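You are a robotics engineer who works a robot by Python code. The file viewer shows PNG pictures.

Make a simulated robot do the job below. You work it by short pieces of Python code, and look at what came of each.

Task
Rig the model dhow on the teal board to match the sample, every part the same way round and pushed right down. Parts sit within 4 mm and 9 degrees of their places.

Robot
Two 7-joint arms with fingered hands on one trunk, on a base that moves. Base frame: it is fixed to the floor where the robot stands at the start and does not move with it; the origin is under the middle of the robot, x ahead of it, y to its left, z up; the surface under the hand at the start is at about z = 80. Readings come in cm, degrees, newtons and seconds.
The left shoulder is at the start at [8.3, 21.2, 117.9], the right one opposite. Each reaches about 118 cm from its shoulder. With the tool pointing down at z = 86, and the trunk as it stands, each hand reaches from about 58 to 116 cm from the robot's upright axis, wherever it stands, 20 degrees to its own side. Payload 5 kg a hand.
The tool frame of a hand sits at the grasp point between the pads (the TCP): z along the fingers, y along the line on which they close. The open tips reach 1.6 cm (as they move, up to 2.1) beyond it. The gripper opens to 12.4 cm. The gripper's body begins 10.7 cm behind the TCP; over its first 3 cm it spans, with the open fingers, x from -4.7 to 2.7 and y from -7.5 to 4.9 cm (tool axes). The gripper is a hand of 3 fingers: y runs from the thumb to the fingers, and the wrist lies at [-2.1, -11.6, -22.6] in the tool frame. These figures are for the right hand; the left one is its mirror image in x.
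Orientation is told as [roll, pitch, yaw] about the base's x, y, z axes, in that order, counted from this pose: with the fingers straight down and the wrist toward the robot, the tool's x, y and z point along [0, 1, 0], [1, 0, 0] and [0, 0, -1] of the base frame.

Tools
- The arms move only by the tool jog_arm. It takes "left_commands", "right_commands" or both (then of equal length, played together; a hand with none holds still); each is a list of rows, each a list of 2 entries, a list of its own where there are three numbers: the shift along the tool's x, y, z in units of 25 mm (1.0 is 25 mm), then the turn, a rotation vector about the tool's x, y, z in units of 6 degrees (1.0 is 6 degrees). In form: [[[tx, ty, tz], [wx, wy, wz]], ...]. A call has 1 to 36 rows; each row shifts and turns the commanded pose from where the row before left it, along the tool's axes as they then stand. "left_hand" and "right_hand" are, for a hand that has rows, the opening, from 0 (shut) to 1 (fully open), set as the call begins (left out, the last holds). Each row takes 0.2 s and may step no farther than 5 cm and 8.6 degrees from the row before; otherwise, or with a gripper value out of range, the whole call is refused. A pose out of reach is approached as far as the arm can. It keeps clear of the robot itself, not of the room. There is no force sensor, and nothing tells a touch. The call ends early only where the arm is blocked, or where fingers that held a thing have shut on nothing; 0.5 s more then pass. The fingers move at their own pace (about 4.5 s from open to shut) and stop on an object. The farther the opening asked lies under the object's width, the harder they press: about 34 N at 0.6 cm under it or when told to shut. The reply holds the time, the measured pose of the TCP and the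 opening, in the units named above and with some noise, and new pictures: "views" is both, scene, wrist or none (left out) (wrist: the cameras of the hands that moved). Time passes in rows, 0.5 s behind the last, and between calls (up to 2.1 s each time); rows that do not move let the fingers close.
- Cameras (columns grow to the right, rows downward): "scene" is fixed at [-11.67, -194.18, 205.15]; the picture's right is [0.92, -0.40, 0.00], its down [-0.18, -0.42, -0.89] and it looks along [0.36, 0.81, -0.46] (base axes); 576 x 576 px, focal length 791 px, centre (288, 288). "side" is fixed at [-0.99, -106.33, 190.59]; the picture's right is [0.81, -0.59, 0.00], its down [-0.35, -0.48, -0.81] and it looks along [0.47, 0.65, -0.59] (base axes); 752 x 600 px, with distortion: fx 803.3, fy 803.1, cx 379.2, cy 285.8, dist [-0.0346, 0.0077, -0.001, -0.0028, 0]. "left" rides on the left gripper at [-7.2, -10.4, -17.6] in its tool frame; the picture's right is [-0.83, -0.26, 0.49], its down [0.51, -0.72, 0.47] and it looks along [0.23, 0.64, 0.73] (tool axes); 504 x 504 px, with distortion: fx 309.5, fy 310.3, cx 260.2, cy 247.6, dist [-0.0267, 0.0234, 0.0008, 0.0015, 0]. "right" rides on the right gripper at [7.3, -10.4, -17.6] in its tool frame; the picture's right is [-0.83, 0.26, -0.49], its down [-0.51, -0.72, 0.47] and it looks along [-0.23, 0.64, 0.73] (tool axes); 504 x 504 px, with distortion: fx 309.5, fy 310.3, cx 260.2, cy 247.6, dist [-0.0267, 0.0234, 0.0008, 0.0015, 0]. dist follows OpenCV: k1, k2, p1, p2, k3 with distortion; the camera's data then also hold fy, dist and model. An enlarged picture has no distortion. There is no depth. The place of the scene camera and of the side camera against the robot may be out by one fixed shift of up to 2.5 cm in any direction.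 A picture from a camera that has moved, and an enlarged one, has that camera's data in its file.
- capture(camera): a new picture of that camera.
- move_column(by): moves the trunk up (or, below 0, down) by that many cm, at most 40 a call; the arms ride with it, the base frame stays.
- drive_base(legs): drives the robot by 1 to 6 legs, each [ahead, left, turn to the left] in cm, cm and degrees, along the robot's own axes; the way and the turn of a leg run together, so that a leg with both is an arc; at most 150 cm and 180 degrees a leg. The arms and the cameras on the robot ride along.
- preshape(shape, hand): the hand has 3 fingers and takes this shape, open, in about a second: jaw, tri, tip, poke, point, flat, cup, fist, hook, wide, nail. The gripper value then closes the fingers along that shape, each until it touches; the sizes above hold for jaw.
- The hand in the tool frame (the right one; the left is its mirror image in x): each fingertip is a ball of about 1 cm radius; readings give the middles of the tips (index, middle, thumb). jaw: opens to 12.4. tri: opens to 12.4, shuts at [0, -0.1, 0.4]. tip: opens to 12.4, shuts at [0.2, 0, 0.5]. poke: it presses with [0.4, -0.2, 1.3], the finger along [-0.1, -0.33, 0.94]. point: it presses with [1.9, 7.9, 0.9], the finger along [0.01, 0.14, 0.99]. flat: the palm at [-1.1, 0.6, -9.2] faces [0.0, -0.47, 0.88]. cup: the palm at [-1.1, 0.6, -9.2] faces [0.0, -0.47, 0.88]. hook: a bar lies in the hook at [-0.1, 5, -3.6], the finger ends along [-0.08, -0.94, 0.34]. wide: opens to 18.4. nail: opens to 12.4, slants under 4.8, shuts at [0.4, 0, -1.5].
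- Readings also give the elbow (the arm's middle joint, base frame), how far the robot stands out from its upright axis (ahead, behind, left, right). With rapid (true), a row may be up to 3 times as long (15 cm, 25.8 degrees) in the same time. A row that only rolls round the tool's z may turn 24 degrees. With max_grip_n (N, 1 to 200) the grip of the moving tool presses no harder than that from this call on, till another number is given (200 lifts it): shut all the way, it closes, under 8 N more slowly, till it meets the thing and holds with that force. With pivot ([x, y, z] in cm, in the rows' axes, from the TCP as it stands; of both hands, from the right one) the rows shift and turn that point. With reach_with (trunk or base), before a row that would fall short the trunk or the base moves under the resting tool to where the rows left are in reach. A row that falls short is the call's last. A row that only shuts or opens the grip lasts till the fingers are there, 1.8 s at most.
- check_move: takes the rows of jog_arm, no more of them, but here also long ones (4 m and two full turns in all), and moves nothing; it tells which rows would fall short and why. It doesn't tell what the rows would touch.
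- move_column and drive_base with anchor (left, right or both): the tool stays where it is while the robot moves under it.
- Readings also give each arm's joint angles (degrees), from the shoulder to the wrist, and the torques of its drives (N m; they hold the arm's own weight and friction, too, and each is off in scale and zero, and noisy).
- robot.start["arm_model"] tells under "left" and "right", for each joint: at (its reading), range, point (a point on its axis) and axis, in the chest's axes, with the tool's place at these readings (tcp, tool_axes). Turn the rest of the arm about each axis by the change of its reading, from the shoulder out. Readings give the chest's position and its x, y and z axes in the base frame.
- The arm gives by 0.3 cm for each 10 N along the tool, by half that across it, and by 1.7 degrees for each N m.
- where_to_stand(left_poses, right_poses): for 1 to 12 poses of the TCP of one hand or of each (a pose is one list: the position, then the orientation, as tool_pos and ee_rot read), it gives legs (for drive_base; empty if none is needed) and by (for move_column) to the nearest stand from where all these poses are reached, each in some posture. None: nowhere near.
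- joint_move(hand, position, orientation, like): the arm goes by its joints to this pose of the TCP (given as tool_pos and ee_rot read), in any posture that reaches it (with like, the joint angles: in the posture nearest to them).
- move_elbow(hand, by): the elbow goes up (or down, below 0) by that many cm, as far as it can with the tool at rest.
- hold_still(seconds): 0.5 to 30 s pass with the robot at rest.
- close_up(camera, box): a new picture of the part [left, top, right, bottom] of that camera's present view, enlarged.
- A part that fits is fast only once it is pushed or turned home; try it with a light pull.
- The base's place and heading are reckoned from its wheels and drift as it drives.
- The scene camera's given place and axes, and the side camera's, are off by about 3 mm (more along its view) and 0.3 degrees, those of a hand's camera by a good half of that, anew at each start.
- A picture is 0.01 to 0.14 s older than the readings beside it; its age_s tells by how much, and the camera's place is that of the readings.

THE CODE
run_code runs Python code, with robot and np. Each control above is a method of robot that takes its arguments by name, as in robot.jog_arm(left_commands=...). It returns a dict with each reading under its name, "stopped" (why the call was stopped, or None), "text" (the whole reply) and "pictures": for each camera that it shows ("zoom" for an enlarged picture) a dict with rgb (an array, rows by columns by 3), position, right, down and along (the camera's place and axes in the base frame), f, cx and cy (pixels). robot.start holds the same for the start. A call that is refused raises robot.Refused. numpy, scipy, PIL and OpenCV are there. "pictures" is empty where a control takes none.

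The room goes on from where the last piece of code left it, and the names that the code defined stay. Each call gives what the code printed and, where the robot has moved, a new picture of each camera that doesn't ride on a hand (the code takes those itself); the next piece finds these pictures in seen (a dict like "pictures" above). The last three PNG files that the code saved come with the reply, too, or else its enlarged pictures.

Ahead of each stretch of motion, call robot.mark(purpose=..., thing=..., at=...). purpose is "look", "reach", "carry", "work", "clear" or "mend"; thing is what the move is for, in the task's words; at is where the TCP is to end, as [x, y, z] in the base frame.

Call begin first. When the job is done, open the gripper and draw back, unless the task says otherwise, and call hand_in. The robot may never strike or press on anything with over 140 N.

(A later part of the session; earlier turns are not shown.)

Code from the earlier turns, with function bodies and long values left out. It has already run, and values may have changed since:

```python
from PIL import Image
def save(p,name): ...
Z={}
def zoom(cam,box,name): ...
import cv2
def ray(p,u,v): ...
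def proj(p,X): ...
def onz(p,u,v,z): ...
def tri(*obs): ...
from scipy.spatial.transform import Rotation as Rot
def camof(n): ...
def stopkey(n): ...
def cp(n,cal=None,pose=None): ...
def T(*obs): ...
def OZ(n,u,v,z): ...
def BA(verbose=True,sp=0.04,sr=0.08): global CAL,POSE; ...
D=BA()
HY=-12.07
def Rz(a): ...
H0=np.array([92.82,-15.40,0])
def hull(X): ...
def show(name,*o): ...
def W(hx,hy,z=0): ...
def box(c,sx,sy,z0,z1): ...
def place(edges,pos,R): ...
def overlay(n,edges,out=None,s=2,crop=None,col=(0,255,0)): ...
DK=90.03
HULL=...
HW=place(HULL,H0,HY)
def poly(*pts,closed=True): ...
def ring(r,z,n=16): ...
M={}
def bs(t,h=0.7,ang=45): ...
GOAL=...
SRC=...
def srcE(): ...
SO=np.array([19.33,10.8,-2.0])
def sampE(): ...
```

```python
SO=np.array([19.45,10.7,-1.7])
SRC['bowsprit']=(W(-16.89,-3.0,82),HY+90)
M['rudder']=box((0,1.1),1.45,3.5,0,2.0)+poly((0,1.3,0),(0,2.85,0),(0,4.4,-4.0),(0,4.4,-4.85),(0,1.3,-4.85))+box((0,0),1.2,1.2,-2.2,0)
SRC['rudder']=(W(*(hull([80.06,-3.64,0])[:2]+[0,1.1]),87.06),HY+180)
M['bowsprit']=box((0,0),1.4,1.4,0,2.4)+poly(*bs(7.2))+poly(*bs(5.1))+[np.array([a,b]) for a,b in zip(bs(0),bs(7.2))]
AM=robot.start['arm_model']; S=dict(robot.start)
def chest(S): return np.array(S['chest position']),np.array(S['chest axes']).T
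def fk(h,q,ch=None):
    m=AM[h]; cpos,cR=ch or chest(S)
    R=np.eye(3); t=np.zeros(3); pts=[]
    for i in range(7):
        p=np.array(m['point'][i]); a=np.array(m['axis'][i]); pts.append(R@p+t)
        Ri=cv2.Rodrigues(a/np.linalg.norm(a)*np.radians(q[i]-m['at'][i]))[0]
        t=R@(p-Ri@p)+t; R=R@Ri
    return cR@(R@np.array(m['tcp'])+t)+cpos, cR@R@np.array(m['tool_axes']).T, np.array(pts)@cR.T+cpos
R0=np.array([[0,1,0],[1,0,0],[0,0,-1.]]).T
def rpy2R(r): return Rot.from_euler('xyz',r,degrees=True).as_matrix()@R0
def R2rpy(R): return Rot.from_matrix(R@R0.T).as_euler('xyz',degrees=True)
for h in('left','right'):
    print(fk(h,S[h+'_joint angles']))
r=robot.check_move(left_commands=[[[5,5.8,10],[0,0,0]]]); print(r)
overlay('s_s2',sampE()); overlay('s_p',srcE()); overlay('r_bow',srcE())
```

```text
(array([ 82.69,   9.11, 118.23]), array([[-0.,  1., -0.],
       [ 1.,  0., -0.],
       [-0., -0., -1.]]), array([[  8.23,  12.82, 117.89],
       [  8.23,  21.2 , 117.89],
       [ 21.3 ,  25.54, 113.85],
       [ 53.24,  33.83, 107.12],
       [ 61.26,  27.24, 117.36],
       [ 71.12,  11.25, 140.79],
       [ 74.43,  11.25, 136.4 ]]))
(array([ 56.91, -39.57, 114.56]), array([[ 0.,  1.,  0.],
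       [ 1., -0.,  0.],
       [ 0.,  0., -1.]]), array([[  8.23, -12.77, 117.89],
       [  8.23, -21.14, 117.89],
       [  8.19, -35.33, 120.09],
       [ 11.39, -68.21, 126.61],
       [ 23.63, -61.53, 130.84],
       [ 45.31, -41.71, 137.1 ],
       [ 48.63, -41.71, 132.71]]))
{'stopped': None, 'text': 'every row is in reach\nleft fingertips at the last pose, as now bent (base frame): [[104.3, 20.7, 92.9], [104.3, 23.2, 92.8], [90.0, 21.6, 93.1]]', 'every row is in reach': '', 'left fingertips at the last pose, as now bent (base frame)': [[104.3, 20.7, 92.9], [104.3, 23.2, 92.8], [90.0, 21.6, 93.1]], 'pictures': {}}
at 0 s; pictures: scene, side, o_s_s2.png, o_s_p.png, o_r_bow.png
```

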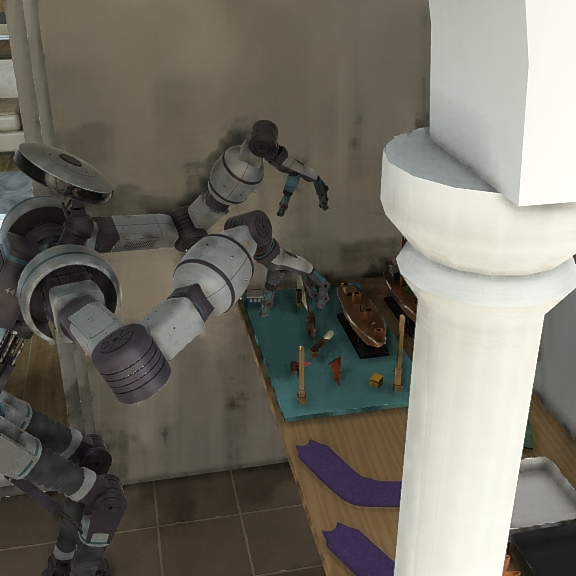

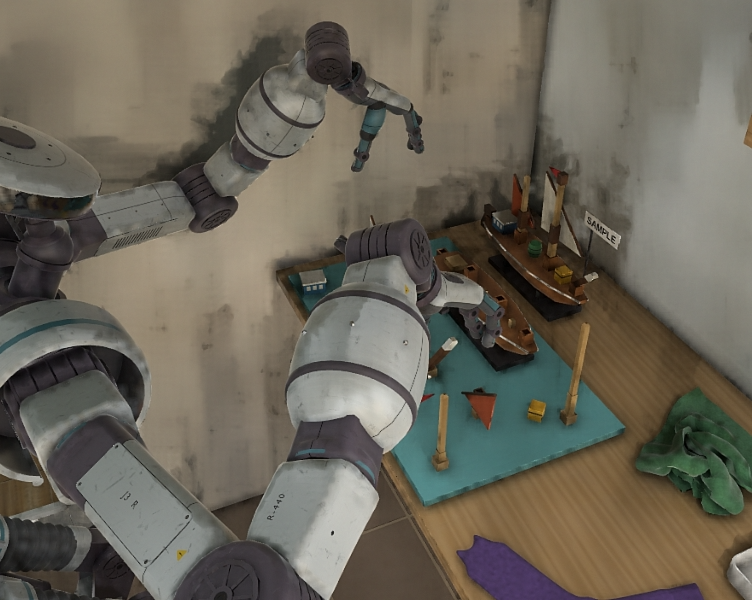

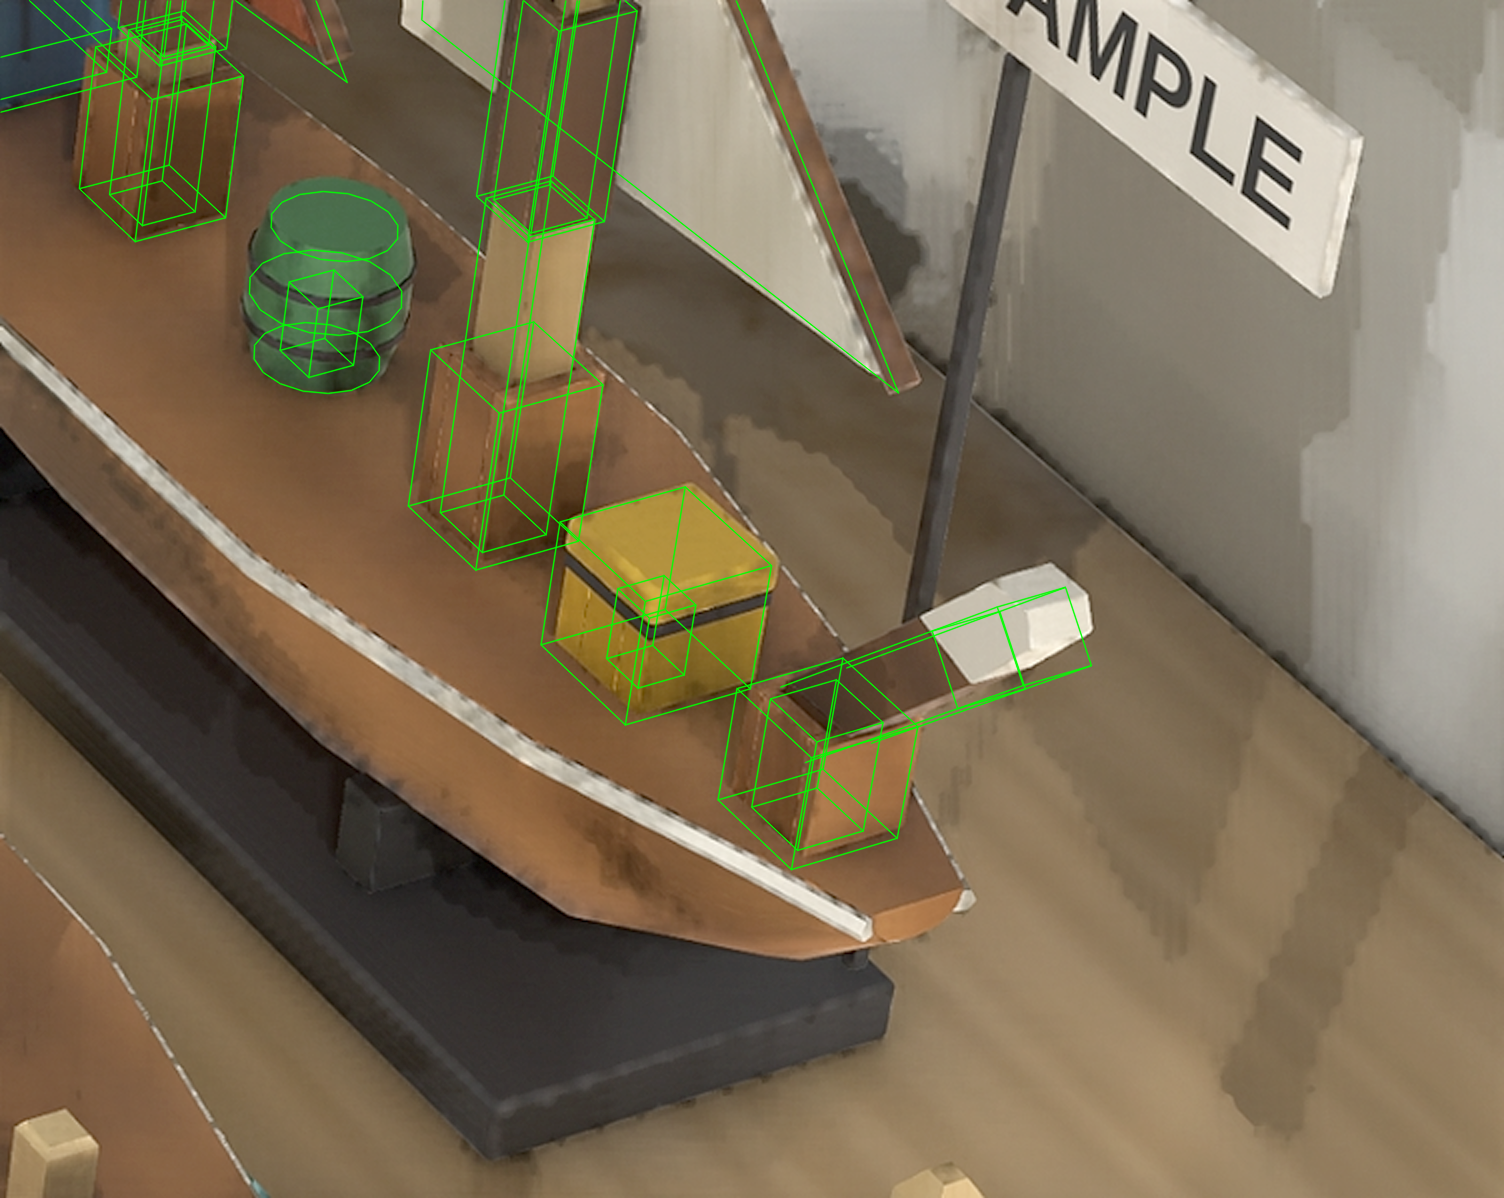

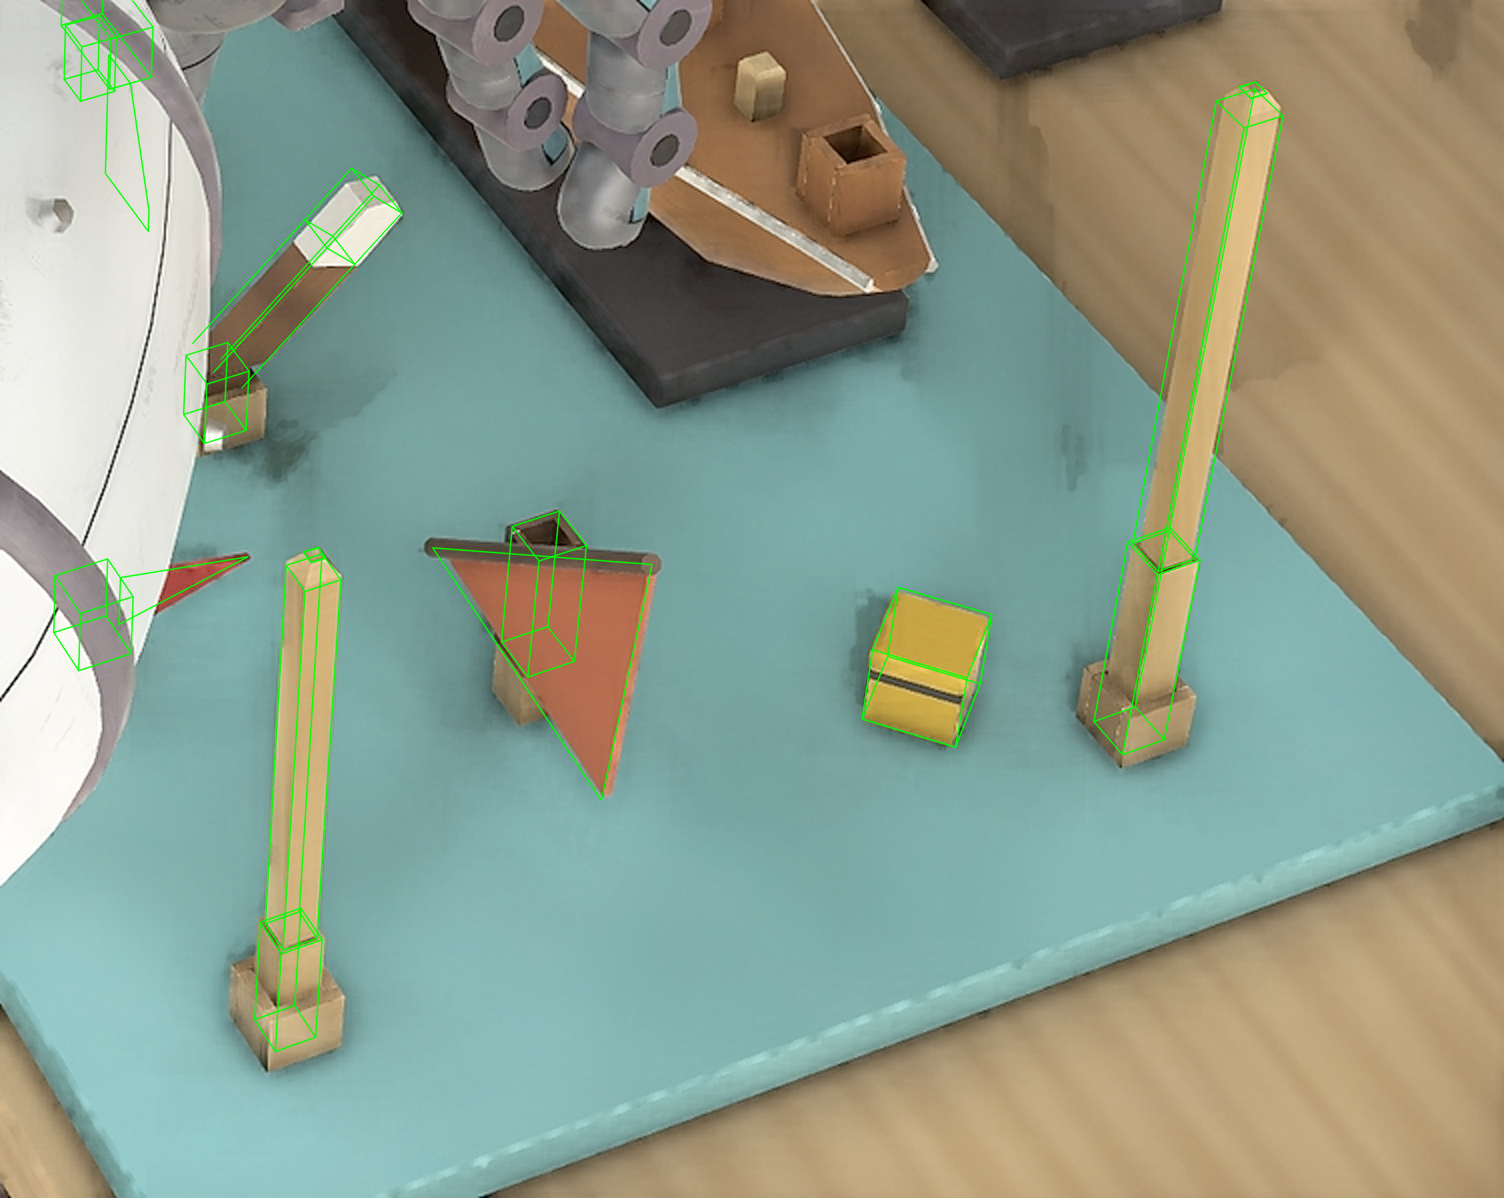

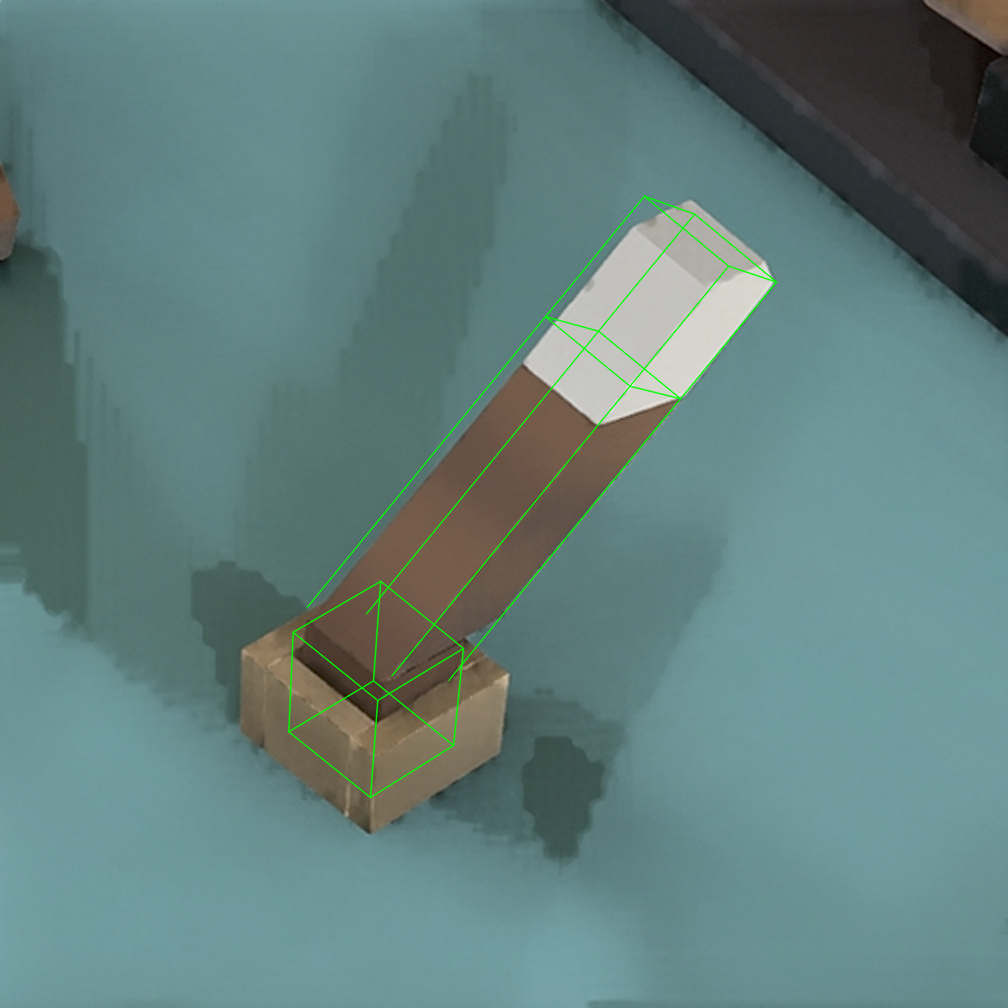

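```python
def fkJ(h,q,ch=None):
    m=AM[h]; cpos,cR=ch or chest(S)
    R=np.eye(3); t=np.zeros(3); pts=[]; ax=[]
    for i in range(7):
        p=np.array(m['point'][i]); a=np.array(m['axis'][i]); a=a/np.linalg.norm(a); pts.append(R@p+t); ax.append(R@a)
        Ri=cv2.Rodrigues(a*np.radians(q[i]-m['at'][i]))[0]
        t=R@(p-Ri@p)+t; R=R@Ri
    X=cR@(R@np.array(m['tcp'])+t)+cpos; Rt=cR@R@np.array(m['tool_axes']).T
    pts=np.array(pts)@cR.T+cpos; ax=np.array(ax)@cR.T
    J=np.vstack([np.cross(ax,X-pts).T,30*ax.T])
    return X,Rt,pts,J
def ik(h,q,X,R,ch=None,it=40,lim=1.0):
    q=np.array(q,float); rg=np.array(AM[h]['range']); lo=rg[:,0]+lim; hi=rg[:,1]-lim
    for _ in range(it):
        x,r,pts,J=fkJ(h,q,ch)
        e=np.r_[X-x,30*Rot.from_matrix(R@r.T).as_rotvec()]
        if np.linalg.norm(e)<0.02: break
        free=np.ones(7,bool)
        for k in range(3):
            Jf=J*free; dq=np.degrees(Jf.T@np.linalg.solve(Jf@Jf.T+4*np.eye(6),e))
            bad=((q<=lo+1e-6)&(dq<0))|((q>=hi-1e-6)&(dq>0))
            if not bad.any(): break
            free&=~bad
        dq*=min(1,10/np.abs(dq).max()); q=np.clip(q+dq,lo,hi)
    return q,np.linalg.norm(e),pts
def sim(h,q,wps,ch=None,pr=True):
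    x,r,_=fk(h,q,ch); a=np.r_[x,R2rpy(r)]
    for w in wps:
        b=np.r_[w[1],w[2]]; n=int(max(np.linalg.norm(b[:3]-a[:3])/3,np.abs(b[3:]-a[3:]).max()/6))+1; mh=-99; me=0; mz=999
        for i in range(1,n+1):
            c=a+(b-a)*i/n; q,e,pts=ik(h,q,c[:3],rpy2R(c[3:]),ch); mh=max(mh,hull(pts[3])[1]); me=max(me,e); mz=min(mz,pts[3][2])
        if pr: print('%-12s'%w[0],np.round(q).astype(int),'err %.1f'%me,'elb',np.round(pts[3]),'max hy %.0f'%mh,'wrist',np.round(pts[5]))
        a=b
    return q
up=lambda X,d: np.array(X,float)+[0,0,d]
rs=np.array([80.06,-3.64,88.5]); rd=W(0,25.5,91.5); cs_=np.array([72.2,23.1,84.2]); cd=W(0,18.4,92.2); bsrc=np.array([97.44,21.9,84.2]); bd=W(0,6,92.2)
q=sim('left',S['left_joint angles'],[('rud up',up(rs,6),[0,0,-102]),('rud',rs,[0,0,-102]),('rud up',up(rs,10),[0,0,-102]),('rud d up',up(rd,7),[0,0,78]),('rud d',rd,[0,0,78]),('up',up(rd,6),[0,0,78]),
('bar up',up(bsrc,10),[0,0,60]),('bar',bsrc,[0,0,60]),('bar up',up(bsrc,14),[0,0,60]),('bar d',bd,[0,0,-12]),('up',up(bd,10),[0,0,-12]),('cab up',up(cs_,14),[0,0,68]),('cab',cs_,[0,0,68]),('cab up',up(cs_,16),[0,0,68]),('cab d',cd,[0,0,-12])])
```

```text
rud up       [  92   11  -36   75   77 -101  -54] err 0.0 elb [51. 28. 97.] max hy 40 wrist [ 85.   7. 117.]
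rud          [ 88  12 -38  74  76 -97 -57] err 0.0 elb [49. 29. 95.] max hy 34 wrist [ 85.   7. 111.]
rud up       [  95   11  -36   74   79 -103  -52] err 0.0 elb [52. 28. 99.] max hy 34 wrist [ 85.   7. 121.]
rud d up     [ 104   -8  -20   42  -23 -114   83] err 0.0 elb [ 54.  13. 107.] max hy 38 wrist [ 94.  -1. 121.]
rud d        [  99   -8  -20   42  -23 -110   85] err 0.0 elb [ 53.  13. 103.] max hy 20 wrist [ 94.  -1. 114.]
up           [ 103   -8  -20   42  -23 -113   83] err 0.0 elb [ 54.  13. 106.] max hy 20 wrist [ 94.  -1. 120.]
bar up       [  92    5  -20   64  -16 -107   62] err 0.0 elb [51. 24. 97.] max hy 30 wrist [ 90.  13. 117.]
bar          [  86    5  -20   62  -16 -100   66] err 0.0 elb [49. 24. 93.] max hy 30 wrist [ 90.  13. 107.]
bar up       [  95    4  -19   63  -15 -109   61] err 0.0 elb [52. 24. 99.] max hy 30 wrist [ 90.  13. 121.]
bar d        [ 88  -5 -29  70  12 -87  19] err 0.0 elb [50. 16. 94.] max hy 29 wrist [ 83.  -5. 115.]
up           [ 95  -6 -27  69  14 -93  18] err 0.0 elb [ 52.  15. 100.] max hy 21 wrist [ 83.  -5. 125.]
cab up       [  72  -22    7  111  -66 -114   26] err 0.0 elb [40.  4. 86.] max hy 26 wrist [ 66.  13. 121.]
cab          [  59  -22    8  109  -59 -103   36] err 0.0 elb [32.  4. 80.] max hy 7 wrist [ 66.  13. 107.]
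cab up       [  73  -22    7  111  -67 -114   24] err 0.5 elb [41.  4. 87.] max hy 8 wrist [ 66.  13. 122.]
cab d        [ 85 -19   9  72 -13 -87 -12] err 0.0 elb [47.  7. 94.] max hy 12 wrist [ 86.   7. 115.]
at 0 s; pictures: none, as the robot has not moved
```

```python
LOG=[]
def camR(p):
    R=np.array([p['right'],p['down'],p['along']],float).T; U,_,Vt=np.linalg.svd(R); return U@Vt
CT={'left':(np.array([-7.2,-10.42,-17.65]),R0.T@camR(Z['l_0'])),'right':(np.array([7.33,-10.36,-17.63]),R0.T@camR(Z['r_0']))}
def toolof(p,h):
    R=camR(p)@CT[h][1].T; return np.array(p['position'])-R@CT[h][0],R
def tool(h):
    p=robot.capture(camera=h)['pictures'][h]; Z[h[0]+'_now']=p; return toolof(p,h)
CMD={h:np.r_[tool(h)[0],0,0,0] for h in('left','right')}
def upd(r,hs,pr=True):
    S.update({k:v for k,v in r.items() if k!='pictures'})
    for h in hs:
        x,R=tool(h); LOG.append((h,CMD[h].copy(),x,R,dict(S)))
        if pr:
            print(h,'stopped',r['stopped'],'t',r.get('clock'),'cmd',CMD[h],'\n  cam-tool',x,R2rpy(R),'read',r[h+'_tool_pos'],r[h+'_ee_rot'],'\n  w',r[h+'_width'],'tips',r[h+'_fingertips'],'\n  q',r[h+'_joint angles'],'tq',r[h+'_joint torques'],'elbow',r[h+'_elbow'],'hy %.1f'%hull(r[h+'_elbow'])[1],'chest',r['chest position'])
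robot.mark(purpose='reach',thing='rudder',at=[80.1,-3.6,88.5])
r=robot.preshape(shape='tip',hand='left'); upd(r,['left']); print(r['text'])
save(Z['l_now'],'a.png')
zoom('side',[290,10,460,190],'s_tmp'); zoom('scene',[240,115,345,220],'c_tmp');
```

```text
left stopped None t 0.9 cmd [ 82.73   9.11 118.33   0.     0.     0.  ] 
  cam-tool [ 82.72   9.11 118.33] [ 0.   -0.01  0.01] read [82.79, 9.03, 118.19] [0.0, 0.0, 0.0] 
  w 11.91 tips [[-0.1, 6.64, 0.3], [1.3, -0.36, -5.08], [-0.02, -7.21, 0.18]] 
  q [104.1, 17.6, -32.3, 94.7, 35.1, -115.2, 36.1] tq [43.98, 2.58, 11.92, 2.32, -0.4, 1.17, -0.18] elbow [53.33, 34.01, 107.17] hy 40.1 chest [6.51, 0.03, 118.93]
clock: 0.9
left_tool_pos: [82.79, 9.03, 118.19]
left_ee_rot: [0.0, 0.0, 0.0]
left_width: 11.91
left_shape: tip
left_fingertips: [[-0.1, 6.64, 0.3], [1.3, -0.36, -5.08], [-0.02, -7.21, 0.18]]
left_joint angles: [104.1, 17.6, -32.3, 94.7, 35.1, -115.2, 36.1]
left_joint torques: [43.98, 2.58, 11.92, 2.32, -0.4, 1.17, -0.18]
left_elbow: [53.33, 34.01, 107.17]
right_tool_pos: [56.94, -39.68, 114.66]
right_ee_rot: [0.0, 0.0, 0.0]
right_width: 12.36
right_shape: jaw
right_fingertips: [[0.9, 7.07, 0.43], [-1.6, 7.18, 0.42], [0.03, -7.2, 0.22]]
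right_joint angles: [32.4, 98.8, 22.0, 128.5, 86.7, -74.4, 43.3]
right_joint torques: [16.11, 26.02, 16.25, -4.43, -0.98, 0.71, 0.67]
right_elbow: [11.53, -68.32, 126.78]
trunk travel left (down, up): [-37.4, 19.0]
robot x, y, heading: [0.2, -0.08, -0.2]
stands out: [90.7, 27.9, 42.7, 77.0]
chest position: [6.51, 0.03, 118.93]
chest axes: [[0.8544, 0.0, -0.5196], [0.0, 1.0, 0.0], [0.5196, 0.0, 0.8544]]
at 1 s; pictures: scene, side, a.png, s_tmp.png, c_tmp.png
```

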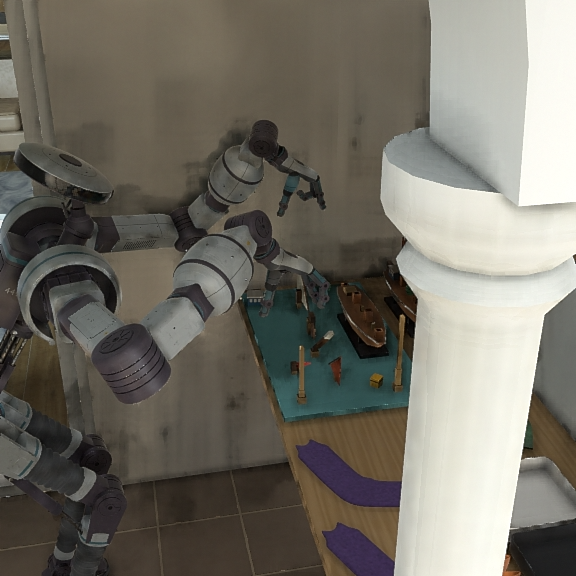

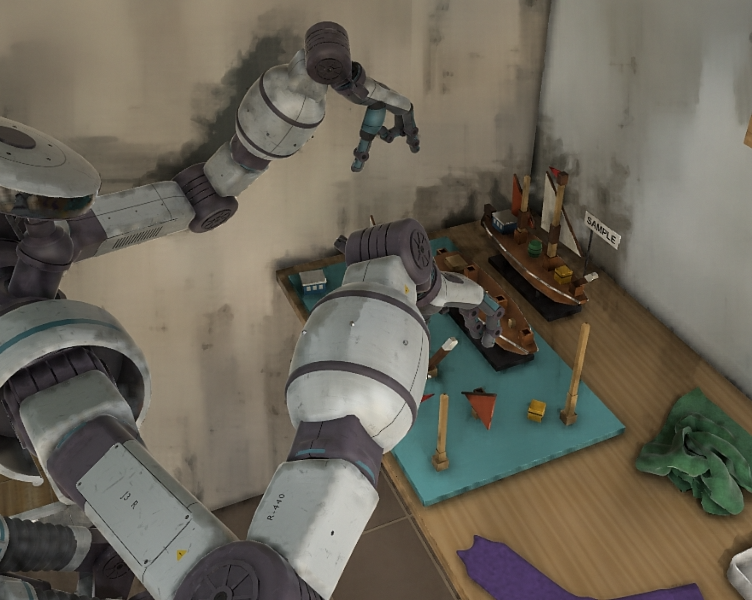

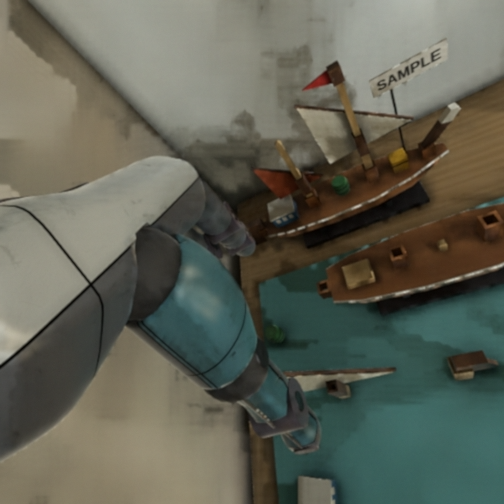

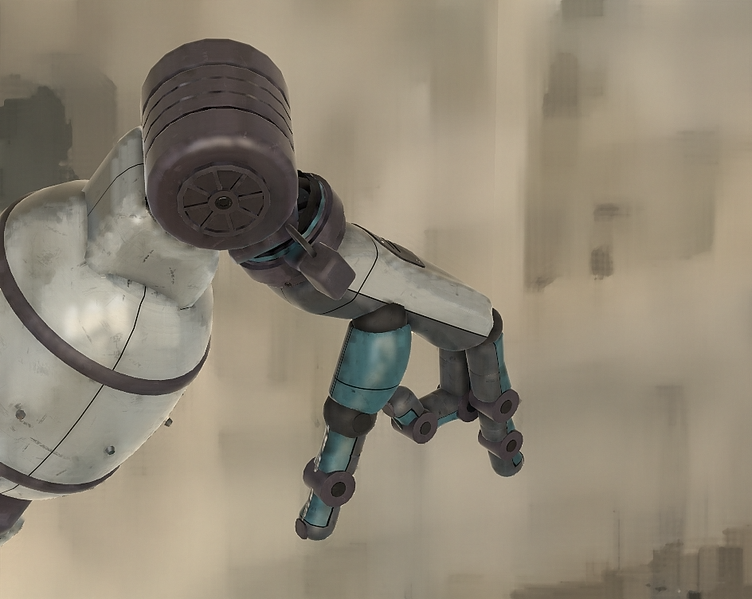

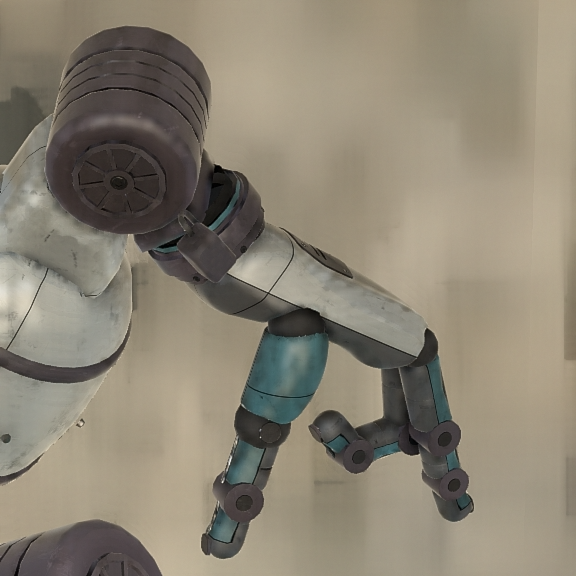

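```python
def plan(a,wps,v=3.5,w=7.5,blend=2,ease=True):
    """a: start [xyz rpy]; wps: list of 6-vectors or (6-vector, speed cm/row)"""
    pts=[np.array(a,float)]; ts=[0.]
    for wp in wps:
        vv=v
        if isinstance(wp,tuple): wp,vv=wp
        b=np.array(wp,float); ang=np.degrees(np.linalg.norm(np.radians(b[3:]-pts[-1][3:])))
        ts.append(ts[-1]+max(np.linalg.norm(b[:3]-pts[-1][:3])/vv,ang/w,1e-3)); pts.append(b)
    pts=np.array(pts); Tt=ts[-1]+blend; n=max(1,int(np.ceil(Tt-1e-6))); out=[]
    for i in range(1,n+1):
        t=Tt*i/n; tt=np.linspace(t-blend,t,21)
        out.append([np.interp(tt,ts,pts[:,k]).mean() for k in range(6)])
    return np.array(out)
def torows(a,path):
    rows=[]; x=a[:3]; R=rpy2R(a[3:])
    for c in path:
        R2=rpy2R(c[3:]); rows.append([(R.T@(c[:3]-x)/2.5).tolist(),(np.degrees(Rot.from_matrix(R.T@R2).as_rotvec())/6).tolist()]); x=c[:3]; R=R2
    return rows
def pose(X,tilt=0,yaw=0): return np.r_[np.array(X,float),tilt,0,yaw]
def dz(p,d): q=np.array(p,float); q[2]+=d; return q
CUR={k:SRC[k] for k in SRC}
def cloud(skip=()):
    out={}
    def pts(E): return np.concatenate([np.linspace(e[0],e[1],int(np.linalg.norm(e[1]-e[0])/0.7)+2) for e in E])
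    for k in CUR:
        if k not in skip: out[k]=pts(place(M[k],*CUR[k]))
    out['sample']=pts(sampE()+poly([117.2,-14,104.8],[115.2,-25,104.8],[115.2,-25,101.5]))
    out['hull']=pts(place(HULL+poly((-3,23.3,90.2),(-4.5,12,90.2),(-4.5,0,90.2),(-3,-8,90.2),(0,-13.5,90.2),(3,-8,90.2),(4.5,0,90.2),(4.5,12,90.2),(3,23.3,90.2)),H0,HY))
    return out
def caps(h,x,R,pts,wd,shape='tip'):
    s=1 if h=='right' else -1; t=lambda a,b,c: x+R@np.array([s*a,b,c]); o=wd/2+1
    d=pts[4]-pts[5]; d/=np.linalg.norm(d)
    C={'upper':(pts[1],pts[3],6),'elbow':(pts[3],pts[3],7.5),'fore0':(pts[3],pts[4],5),'fore':(pts[5]+13*d,pts[5]+20*d,8.2),'fore2':(pts[5],pts[5]+13*d,5),'wrist':(pts[5],pts[5],6.5),
    'flange':(pts[5],t(-2.1,-6,-15),3.3),'palm':(t(-1,-6,-15),t(-.5,4,-10),3.3),'cam':(t(7.3,-10.4,-17.6),t(7.3,-10.4,-17.6),2.3),
    'thumb0':(t(1,-3,-11),t(.6,-2.5-.45*o,-6),2.1),'thumb1':(t(.6,-2.5-.45*o,-6),t(0.2,-1.3-.8*o,-2.3),1.5),'thumb':(t(0.2,-1.3-.8*o,-2.3),t(0,-o,.4),1.0),
    'idx0':(t(1,5,-9),t(.6,3.3+.4*o,-3.7),1.35),'idx':(t(.6,3.3+.4*o,-3.7),t(0.3 if shape=='tip' else .9,o,.5),1.0)}
    if shape=='tip': C['mid']=(t(-1.6,5,-4.5),t(-1.3,1.5,-3.5),1.35); C['mid2']=(t(-1.3,-.4,-5),t(-1.3,1.5,-3.5),1.1)
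    else: C['mid0']=(t(-1.6,5,-9),t(-1.6,3.3+.4*o,-3.7),1.35); C['mid']=(t(-1.6,3.3+.4*o,-3.7),t(-1.6,o,.5),1.0)
    return C
def segd(Pn,a,b):
    d=b-a; L=d@d; t=np.clip((Pn-a)@d/L,0,1) if L>1e-9 else np.zeros(len(Pn)); return np.linalg.norm(Pn-a-np.outer(t,d),axis=1)
def check(h,path,wd,skip=(),q=None,shape=None,qo=None,n=6):
    q=np.array(S[h+'_joint angles']) if q is None else q; cl=cloud(skip); best={}; me=0; shape=shape or S[h+'_shape']
    o='left' if h=='right' else 'right'; xo,Ro,po=fk(o,S[o+'_joint angles'] if qo is None else qo); Co=caps(o,xo,Ro,po,S[o+'_width'],S[o+'_shape'])
    OP=np.concatenate([np.linspace(a,b,8) for a,b,r in Co.values()]); OR=np.repeat([r for a,b,r in Co.values()],8)
    for i,c in enumerate(path):
        R=rpy2R(c[3:]); q,e,pts=ik(h,q,c[:3],R); me=max(me,e)
        for nm,(a,b,r) in caps(h,c[:3],R,pts,wd,shape).items():
            ds={k:segd(v,a,b).min()-r for k,v in cl.items()}
            ha,hb=hull(a),hull(b); ds['wall']=49-max(ha[1],hb[1])-r
            hs=np.linspace(ha,hb,6); ds['table']=np.hypot(np.maximum(hs[:,2]-82,0),np.maximum(-34.5-hs[:,0],0)).min()-r
            ds['otherarm']=(segd(OP,a,b)-OR).min()-r
            for k,d in ds.items():
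                if k not in best or d<best[k][0]: best[k]=(round(float(d),1),nm,i)
    print('rows',len(path),'ikerr %.2f'%me,'q',np.round(q).astype(int),'elb',np.round(pts[3]),sorted(best.items(),key=lambda kv:kv[1][0])[:n]); return q
def run(paths,grip={},pr=True,**kw):
    n=max(len(p) for p in paths.values())
    paths={h:np.vstack([p]+[p[-1:]]*(n-len(p))) for h,p in paths.items()}
    for s in range(0,n,36):
        a={}
        for h,p in paths.items():
            a[h+'_commands']=torows(CMD[h],p[s:s+36])
            if s==0 and grip.get(h) is not None: a[h+'_hand']=float(grip[h])
        r=robot.jog_arm(**a,**kw)
        for h,p in paths.items(): CMD[h]=p[s:s+36][-1].copy()
        if r['stopped']: print('STOPPED',r['text']); break
    upd(r,list(paths),pr); return r
def go(h,wps,grip=None,v=3.5,w=7.5,blend=2,pr=True,**kw): return run({h:plan(CMD[h],wps,v,w,blend)},{h:grip},pr,**kw)
gp=pose([80.06,-3.64,88.6],0,HY-90)
path=plan(CMD['left'],[pose([81,0,106],0,-55),dz(gp,5)])
check('left',path,5.5)
print(robot.check_move(left_commands=torows(CMD['left'],path))['text'])
r=run({'left':path},{'left':0.46})
save(Z['l_now'],'a.png')
```

```text
rows 16 ikerr 0.01 q [  92   12  -37   74   78 -100  -54] elb [51. 29. 97.] [('wall', (1.2, 'elbow', 1)), ('rudder', (3.5, 'idx', 15)), ('bowsprit', (7.6, 'idx', 15)), ('white', (8.7, 'thumb', 15)), ('hull', (9.9, 'thumb', 15)), ('table', (10.1, 'idx', 15))]
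every row is in reach
left fingertips at the last pose, as now bent (base frame): [[78.6, -10.2, 93.1], [81.4, -3.6, 98.6], [81.6, 3.3, 93.3]]
STOPPED clock: 2.0
left_tool_pos: [82.39, 7.53, 117.03]
left_ee_rot: [0.2, 0.4, -4.7]
left_width: 6.92
left_shape: tip
left_fingertips: [[-0.01, 4.13, 0.59], [1.25, -0.48, -5.76], [-0.06, -4.55, 0.41]]
left_joint angles: [104.2, 19.2, -35.1, 95.1, 39.6, -111.9, 35.4]
left_joint torques: [42.25, 4.28, 14.55, 3.85, -0.44, 1.2, -0.01]
left_elbow: [53.1, 34.72, 107.33]
right_tool_pos: [56.8, -39.96, 114.59]
right_ee_rot: [0.1, 0.0, -0.3]
right_width: 12.36
right_shape: jaw
right_fingertips: [[0.9, 7.07, 0.43], [-1.6, 7.18, 0.42], [0.03, -7.2, 0.22]]
right_joint angles: [32.4, 98.8, 21.9, 128.5, 86.6, -74.4, 43.3]
right_joint torques: [17.47, 26.16, 16.0, -3.94, -0.88, 0.77, 0.5]
right_elbow: [11.41, -68.71, 126.76]
left joints allow a turn about the tool's z of: [140.0, -130.0]
trunk travel left (down, up): [-37.4, 19.0]
robot x, y, heading: [0.18, -0.1, -0.3]
stands out: [89.2, 27.9, 43.9, 77.2]
chest position: [6.44, -0.27, 119.02]
chest axes: [[0.8549, -0.001, -0.5187], [0.002, 1.0, 0.0014], [0.5187, -0.0023, 0.8549]]
stopped in row 3 (left hand): the arm was blocked; the commanded pose is now the measured one
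left stopped stopped in row 3 (left hand): the arm was blocked; the commanded pose is now the measured one t 2.0 cmd [  80.06   -3.64   93.6     0.      0.   -102.07] 
  cam-tool [ 82.43   7.48 117.28] [ 0.26  0.31 -4.71] read [82.39, 7.53, 117.03] [0.2, 0.4, -4.7] 
  w 6.92 tips [[-0.01, 4.13, 0.59], [1.25, -0.48, -5.76], [-0.06, -4.55, 0.41]] 
  q [104.2, 19.2, -35.1, 95.1, 39.6, -111.9, 35.4] tq [42.25, 4.28, 14.55, 3.85, -0.44, 1.2, -0.01] elbow [53.1, 34.72, 107.33] hy 40.7 chest [6.44, -0.27, 119.02]
at 2 s; pictures: scene, side, a.png
```

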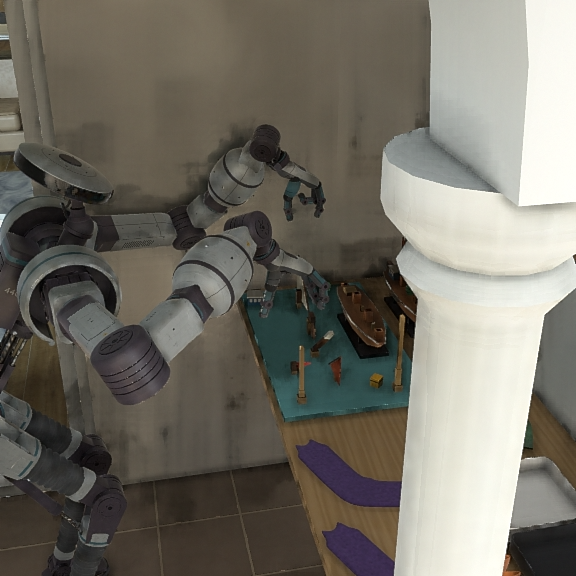

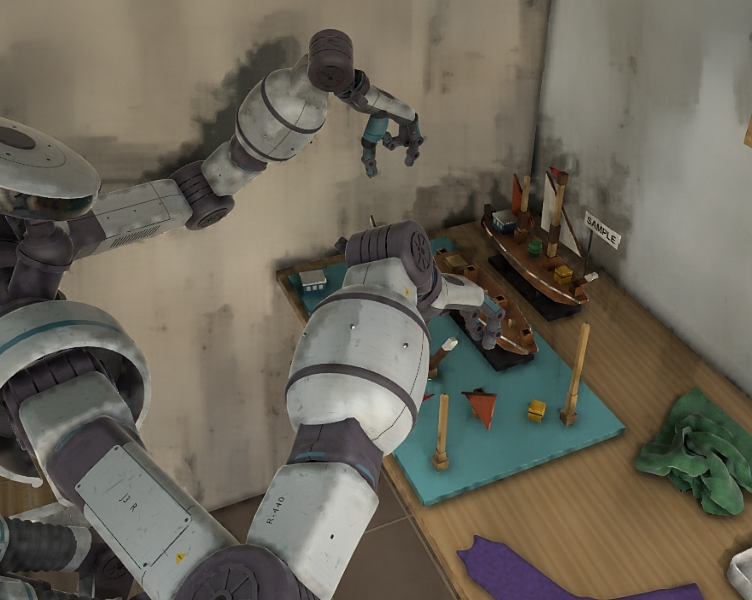

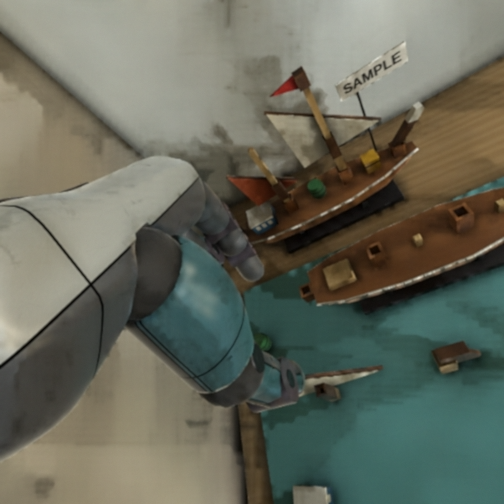

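```python
def resync(h):
    x,R=tool(h); CMD[h]=np.r_[x,R2rpy(R)]
resync('left')
def run(paths,grip={},pr=True,**kw):
    n=max(len(p) for p in paths.values())
    paths={h:np.vstack([p]+[p[-1:]]*(n-len(p))) for h,p in paths.items()}
    for s in range(0,n,36):
        a={}
        for h,p in paths.items():
            a[h+'_commands']=torows(CMD[h],p[s:s+36])
            if s==0 and grip.get(h) is not None: a[h+'_hand']=float(grip[h])
        r=robot.jog_arm(**a,**kw)
        for h,p in paths.items(): CMD[h]=p[s:s+36][-1].copy()
        if r['stopped']:
            print('STOPPED',r['stopped'])
            for h in paths: resync(h)
            upd(r,list(paths),True); raise RuntimeError('stopped')
    upd(r,list(paths),pr); return r
LP={'rud s':pose(W(-15,8.8,89),0,-102),'rud s up':pose(W(-15,8.8,99),0,-102),'rud mid':pose(W(-8,17,99),0,-12),'rud d':pose(W(0,25.5,92),0,78),'bar s':pose(W(-3.3,37.5,84),0,70),'bar d':pose(W(0,6,92),0,-12),'cab s':pose([72.2,23.1,84],0,68),'cab up':pose([72.2,23.1,100],0,68),'cab d':pose(W(0,18.4,92),0,-12),
'red s':pose(W(-13.85,-17,87.5),-28,-102),'red d':pose(W(0,11.9,112),-28,78),'wh s':pose(W(-14.9,26.9,87.5),-35,78),'wh d':pose(W(0,0,118),-35,78),'park':pose(W(-18,20,112),0,0)}
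RP={'miz s':pose([62.4,-34.3,91.5],35,-12),'miz d':pose(W(0,11.9,104),35,-12),'main s':pose([88.5,-40,94],35,-12),'bow s':pose(W(-15.7,-3,86),0,78),'pen s':pose(W(-24.8,-11,85),0,-102),'pen d':pose(W(0,0,116),0,-12),'crate':pose([84.6,-35.7,84],0,30)}
def worst(h,p,sh):
    s=1 if h=='right' else -1
    w=hull(p[:3]+rpy2R(p[3:])@np.array([-2.1*s,-11.6,-22.6])); o=hull([8.23,-21.2*s,117.9])+np.r_[sh,0]
    d=np.linalg.norm(w-o); a=(48**2-44.3**2+d*d)/(2*d); rr=np.sqrt(max(48**2-a*a,0)); u=(w-o)/d
    return round(d),round((o+a*u)[1]+rr*np.sqrt(1-u[1]**2))
for sh in [(2,-16),(3,-20),(4,-24),(6,-28)]:
    print(sh,'L',{k:worst('left',p,sh) for k,p in LP.items()}); print('   R',{k:worst('right',p,sh)[0] for k,p in RP.items()})
zoom('scene',[0,300,330,576],'c_tmp');
```

```text
(2, -16) L {'rud s': (78, 36), 'rud s up': (78, 36), 'rud mid': (71, 40), 'rud d': (87, 23), 'bar s': (86, 31), 'bar d': (77, 31), 'cab s': (61, 46), 'cab up': (60, 46), 'cab d': (79, 35), 'red s': (88, 12), 'red d': (77, 27), 'wh s': (62, 43), 'wh d': (77, 20), 'park': (63, 44)}
   R {'miz s': 43, 'miz d': 77, 'main s': 69, 'bow s': 71, 'pen s': 67, 'pen d': 80, 'crate': 70}
(3, -20) L {'rud s': (78, 34), 'rud s up': (78, 34), 'rud mid': (71, 37), 'rud d': (87, 22), 'bar s': (86, 29), 'bar d': (76, 29), 'cab s': (61, 43), 'cab up': (60, 43), 'cab d': (79, 33), 'red s': (87, 12), 'red d': (76, 25), 'wh s': (62, 40), 'wh d': (75, 19), 'park': (64, 41)}
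   R {'miz s': 42, 'miz d': 78, 'main s': 68, 'bow s': 72, 'pen s': 69, 'pen d': 81, 'crate': 70}
(4, -24) L {'rud s': (78, 31), 'rud s up': (78, 31), 'rud mid': (71, 35), 'rud d': (87, 20), 'bar s': (86, 26), 'bar d': (76, 27), 'cab s': (62, 40), 'cab up': (61, 40), 'cab d': (79, 30), 'red s': (86, 11), 'red d': (75, 24), 'wh s': (62, 38), 'wh d': (74, 19), 'park': (64, 38)}
   R {'miz s': 42, 'miz d': 80, 'main s': 68, 'bow s': 72, 'pen s': 70, 'pen d': 83, 'crate': 69}
(6, -28) L {'rud s': (78, 29), 'rud s up': (78, 29), 'rud mid': (71, 32), 'rud d': (86, 19), 'bar s': (86, 24), 'bar d': (75, 26), 'cab s': (62, 37), 'cab up': (61, 37), 'cab d': (79, 28), 'red s': (84, 12), 'red d': (74, 23), 'wh s': (62, 35), 'wh d': (72, 18), 'park': (64, 35)}
   R {'miz s': 41, 'miz d': 80, 'main s': 66, 'bow s': 73, 'pen s': 72, 'pen d': 83, 'crate': 69}
at 2 s; pictures: c_tmp.png
```

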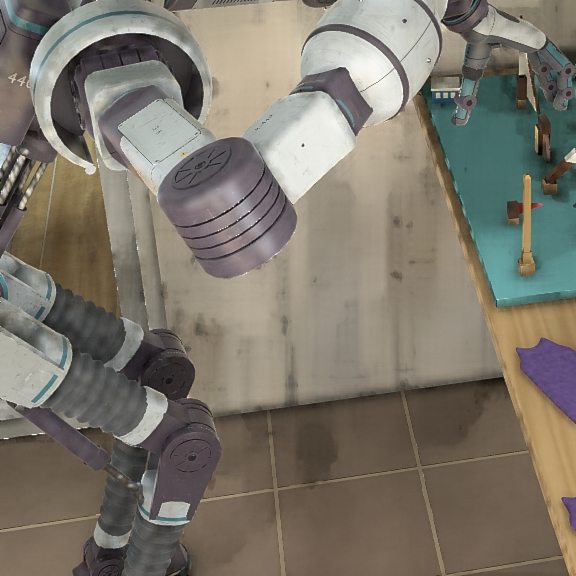

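```python
robot.mark(purpose='mend',thing='stand clear of the wall to reach the rudder',at=[82.4,-20.5,117.2])
r=robot.drive_base(legs=[[-0.5,-28,0]]); print(r['text'])
resync('left'); resync('right'); upd(r,['left','right'])
Z['l_1']=Z['l_now']; Z['r_1']=Z['r_now']
save(Z['l_now'],'a.png'); save(Z['r_now'],'b.png')
```

```text
clock: 5.1
left_tool_pos: [81.88, -20.0, 117.02]
left_ee_rot: [0.3, 0.4, -4.9]
left_width: 5.51
left_shape: tip
left_fingertips: [[0.06, 3.77, 0.51], [1.25, -0.48, -5.76], [-0.08, -3.92, 0.43]]
left_joint angles: [104.2, 19.2, -35.1, 95.1, 39.7, -112.0, 35.4]
left_joint torques: [42.85, 2.98, 12.34, 3.19, -0.75, 1.1, -0.07]
left_elbow: [52.64, 7.69, 107.38]
right_tool_pos: [56.16, -67.28, 114.56]
right_ee_rot: [0.1, 0.0, -0.4]
right_width: 12.36
right_shape: jaw
right_fingertips: [[0.9, 7.07, 0.43], [-1.6, 7.18, 0.42], [0.03, -7.2, 0.22]]
right_joint angles: [32.4, 98.8, 21.9, 128.5, 86.7, -74.4, 43.3]
right_joint torques: [16.96, 26.46, 15.91, -3.75, -0.74, 0.77, 0.54]
right_elbow: [10.42, -95.35, 126.62]
trunk travel left (down, up): [-37.4, 19.0]
robot x, y, heading: [-0.78, -27.06, -0.2]
stands out: [89.0, 27.8, 43.9, 77.2]
chest position: [5.92, -27.49, 118.88]
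chest axes: [[0.8545, -0.0038, -0.5194], [0.0054, 1.0, 0.0016], [0.5194, -0.0042, 0.8545]]
left stopped None t 5.1 cmd [ 81.93 -19.91 117.02   0.32   0.43  -4.85] 
  cam-tool [ 81.93 -19.91 117.02] [ 0.32  0.43 -4.85] read [81.88, -20.0, 117.02] [0.3, 0.4, -4.9] 
  w 5.51 tips [[0.06, 3.77, 0.51], [1.25, -0.48, -5.76], [-0.08, -3.92, 0.43]] 
  q [104.2, 19.2, -35.1, 95.1, 39.7, -112.0, 35.4] tq [42.85, 2.98, 12.34, 3.19, -0.75, 1.1, -0.07] elbow [52.64, 7.69, 107.38] hy 14.2 chest [5.92, -27.49, 118.88]
right stopped None t 5.1 cmd [ 56.14 -67.42 114.61   0.09   0.01  -0.23] 
  cam-tool [ 56.14 -67.42 114.61] [ 0.09  0.01 -0.23] read [56.16, -67.28, 114.56] [0.1, 0.0, -0.4] 
  w 12.36 tips [[0.9, 7.07, 0.43], [-1.6, 7.18, 0.42], [0.03, -7.2, 0.22]] 
  q [32.4, 98.8, 21.9, 128.5, 86.7, -74.4, 43.3] tq [16.96, 26.46, 15.91, -3.75, -0.74, 0.77, 0.54] elbow [10.42, -95.35, 126.62] hy -95.4 chest [5.92, -27.49, 118.88]
at 5 s; pictures: scene, side, a.png, b.png
```

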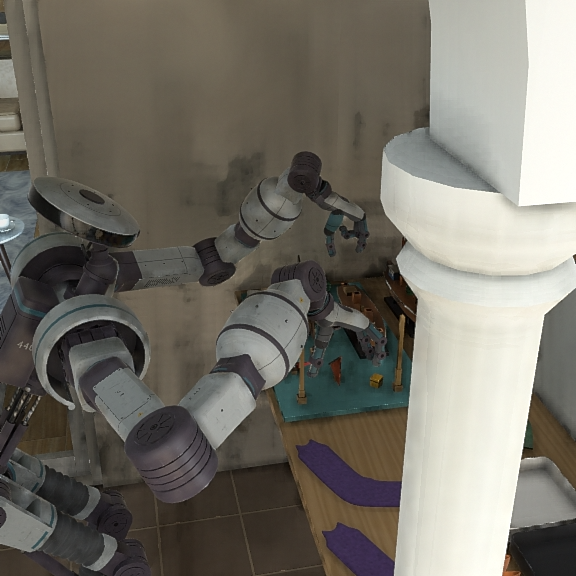

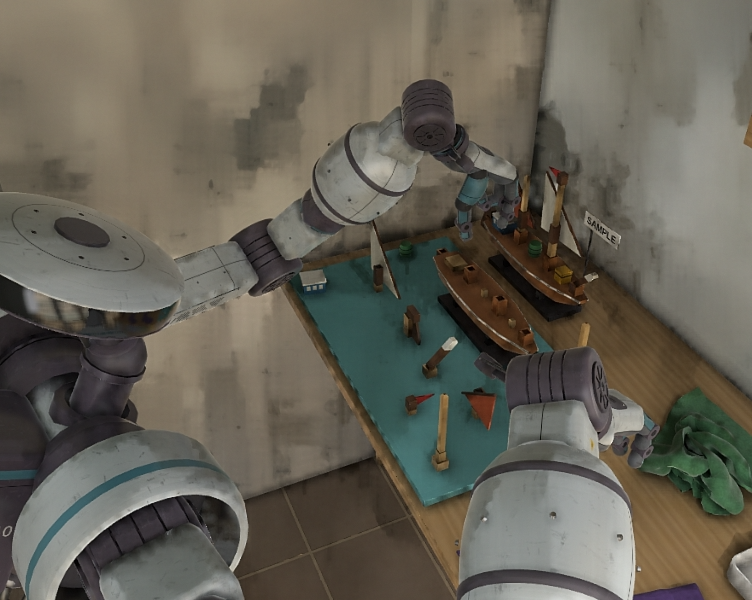

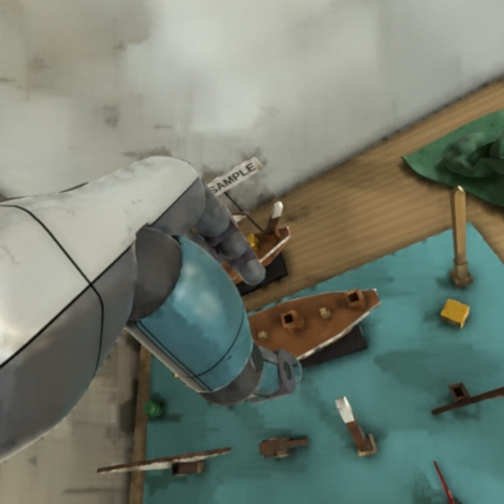

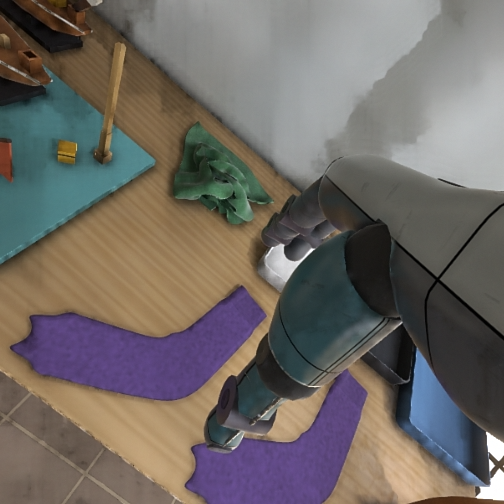

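```python
EPOCH0=set(k for k in Z if k not in('l_now','r_now','l_1','r_1'))
zoom('left',[270,260,390,370],'l1_h'); zoom('left',[400,175,504,335],'l1_m'); zoom('left',[245,380,385,490],'l1_r');
```

```text
at 5 s; pictures: l1_h.png, l1_m.png, l1_r.png
```

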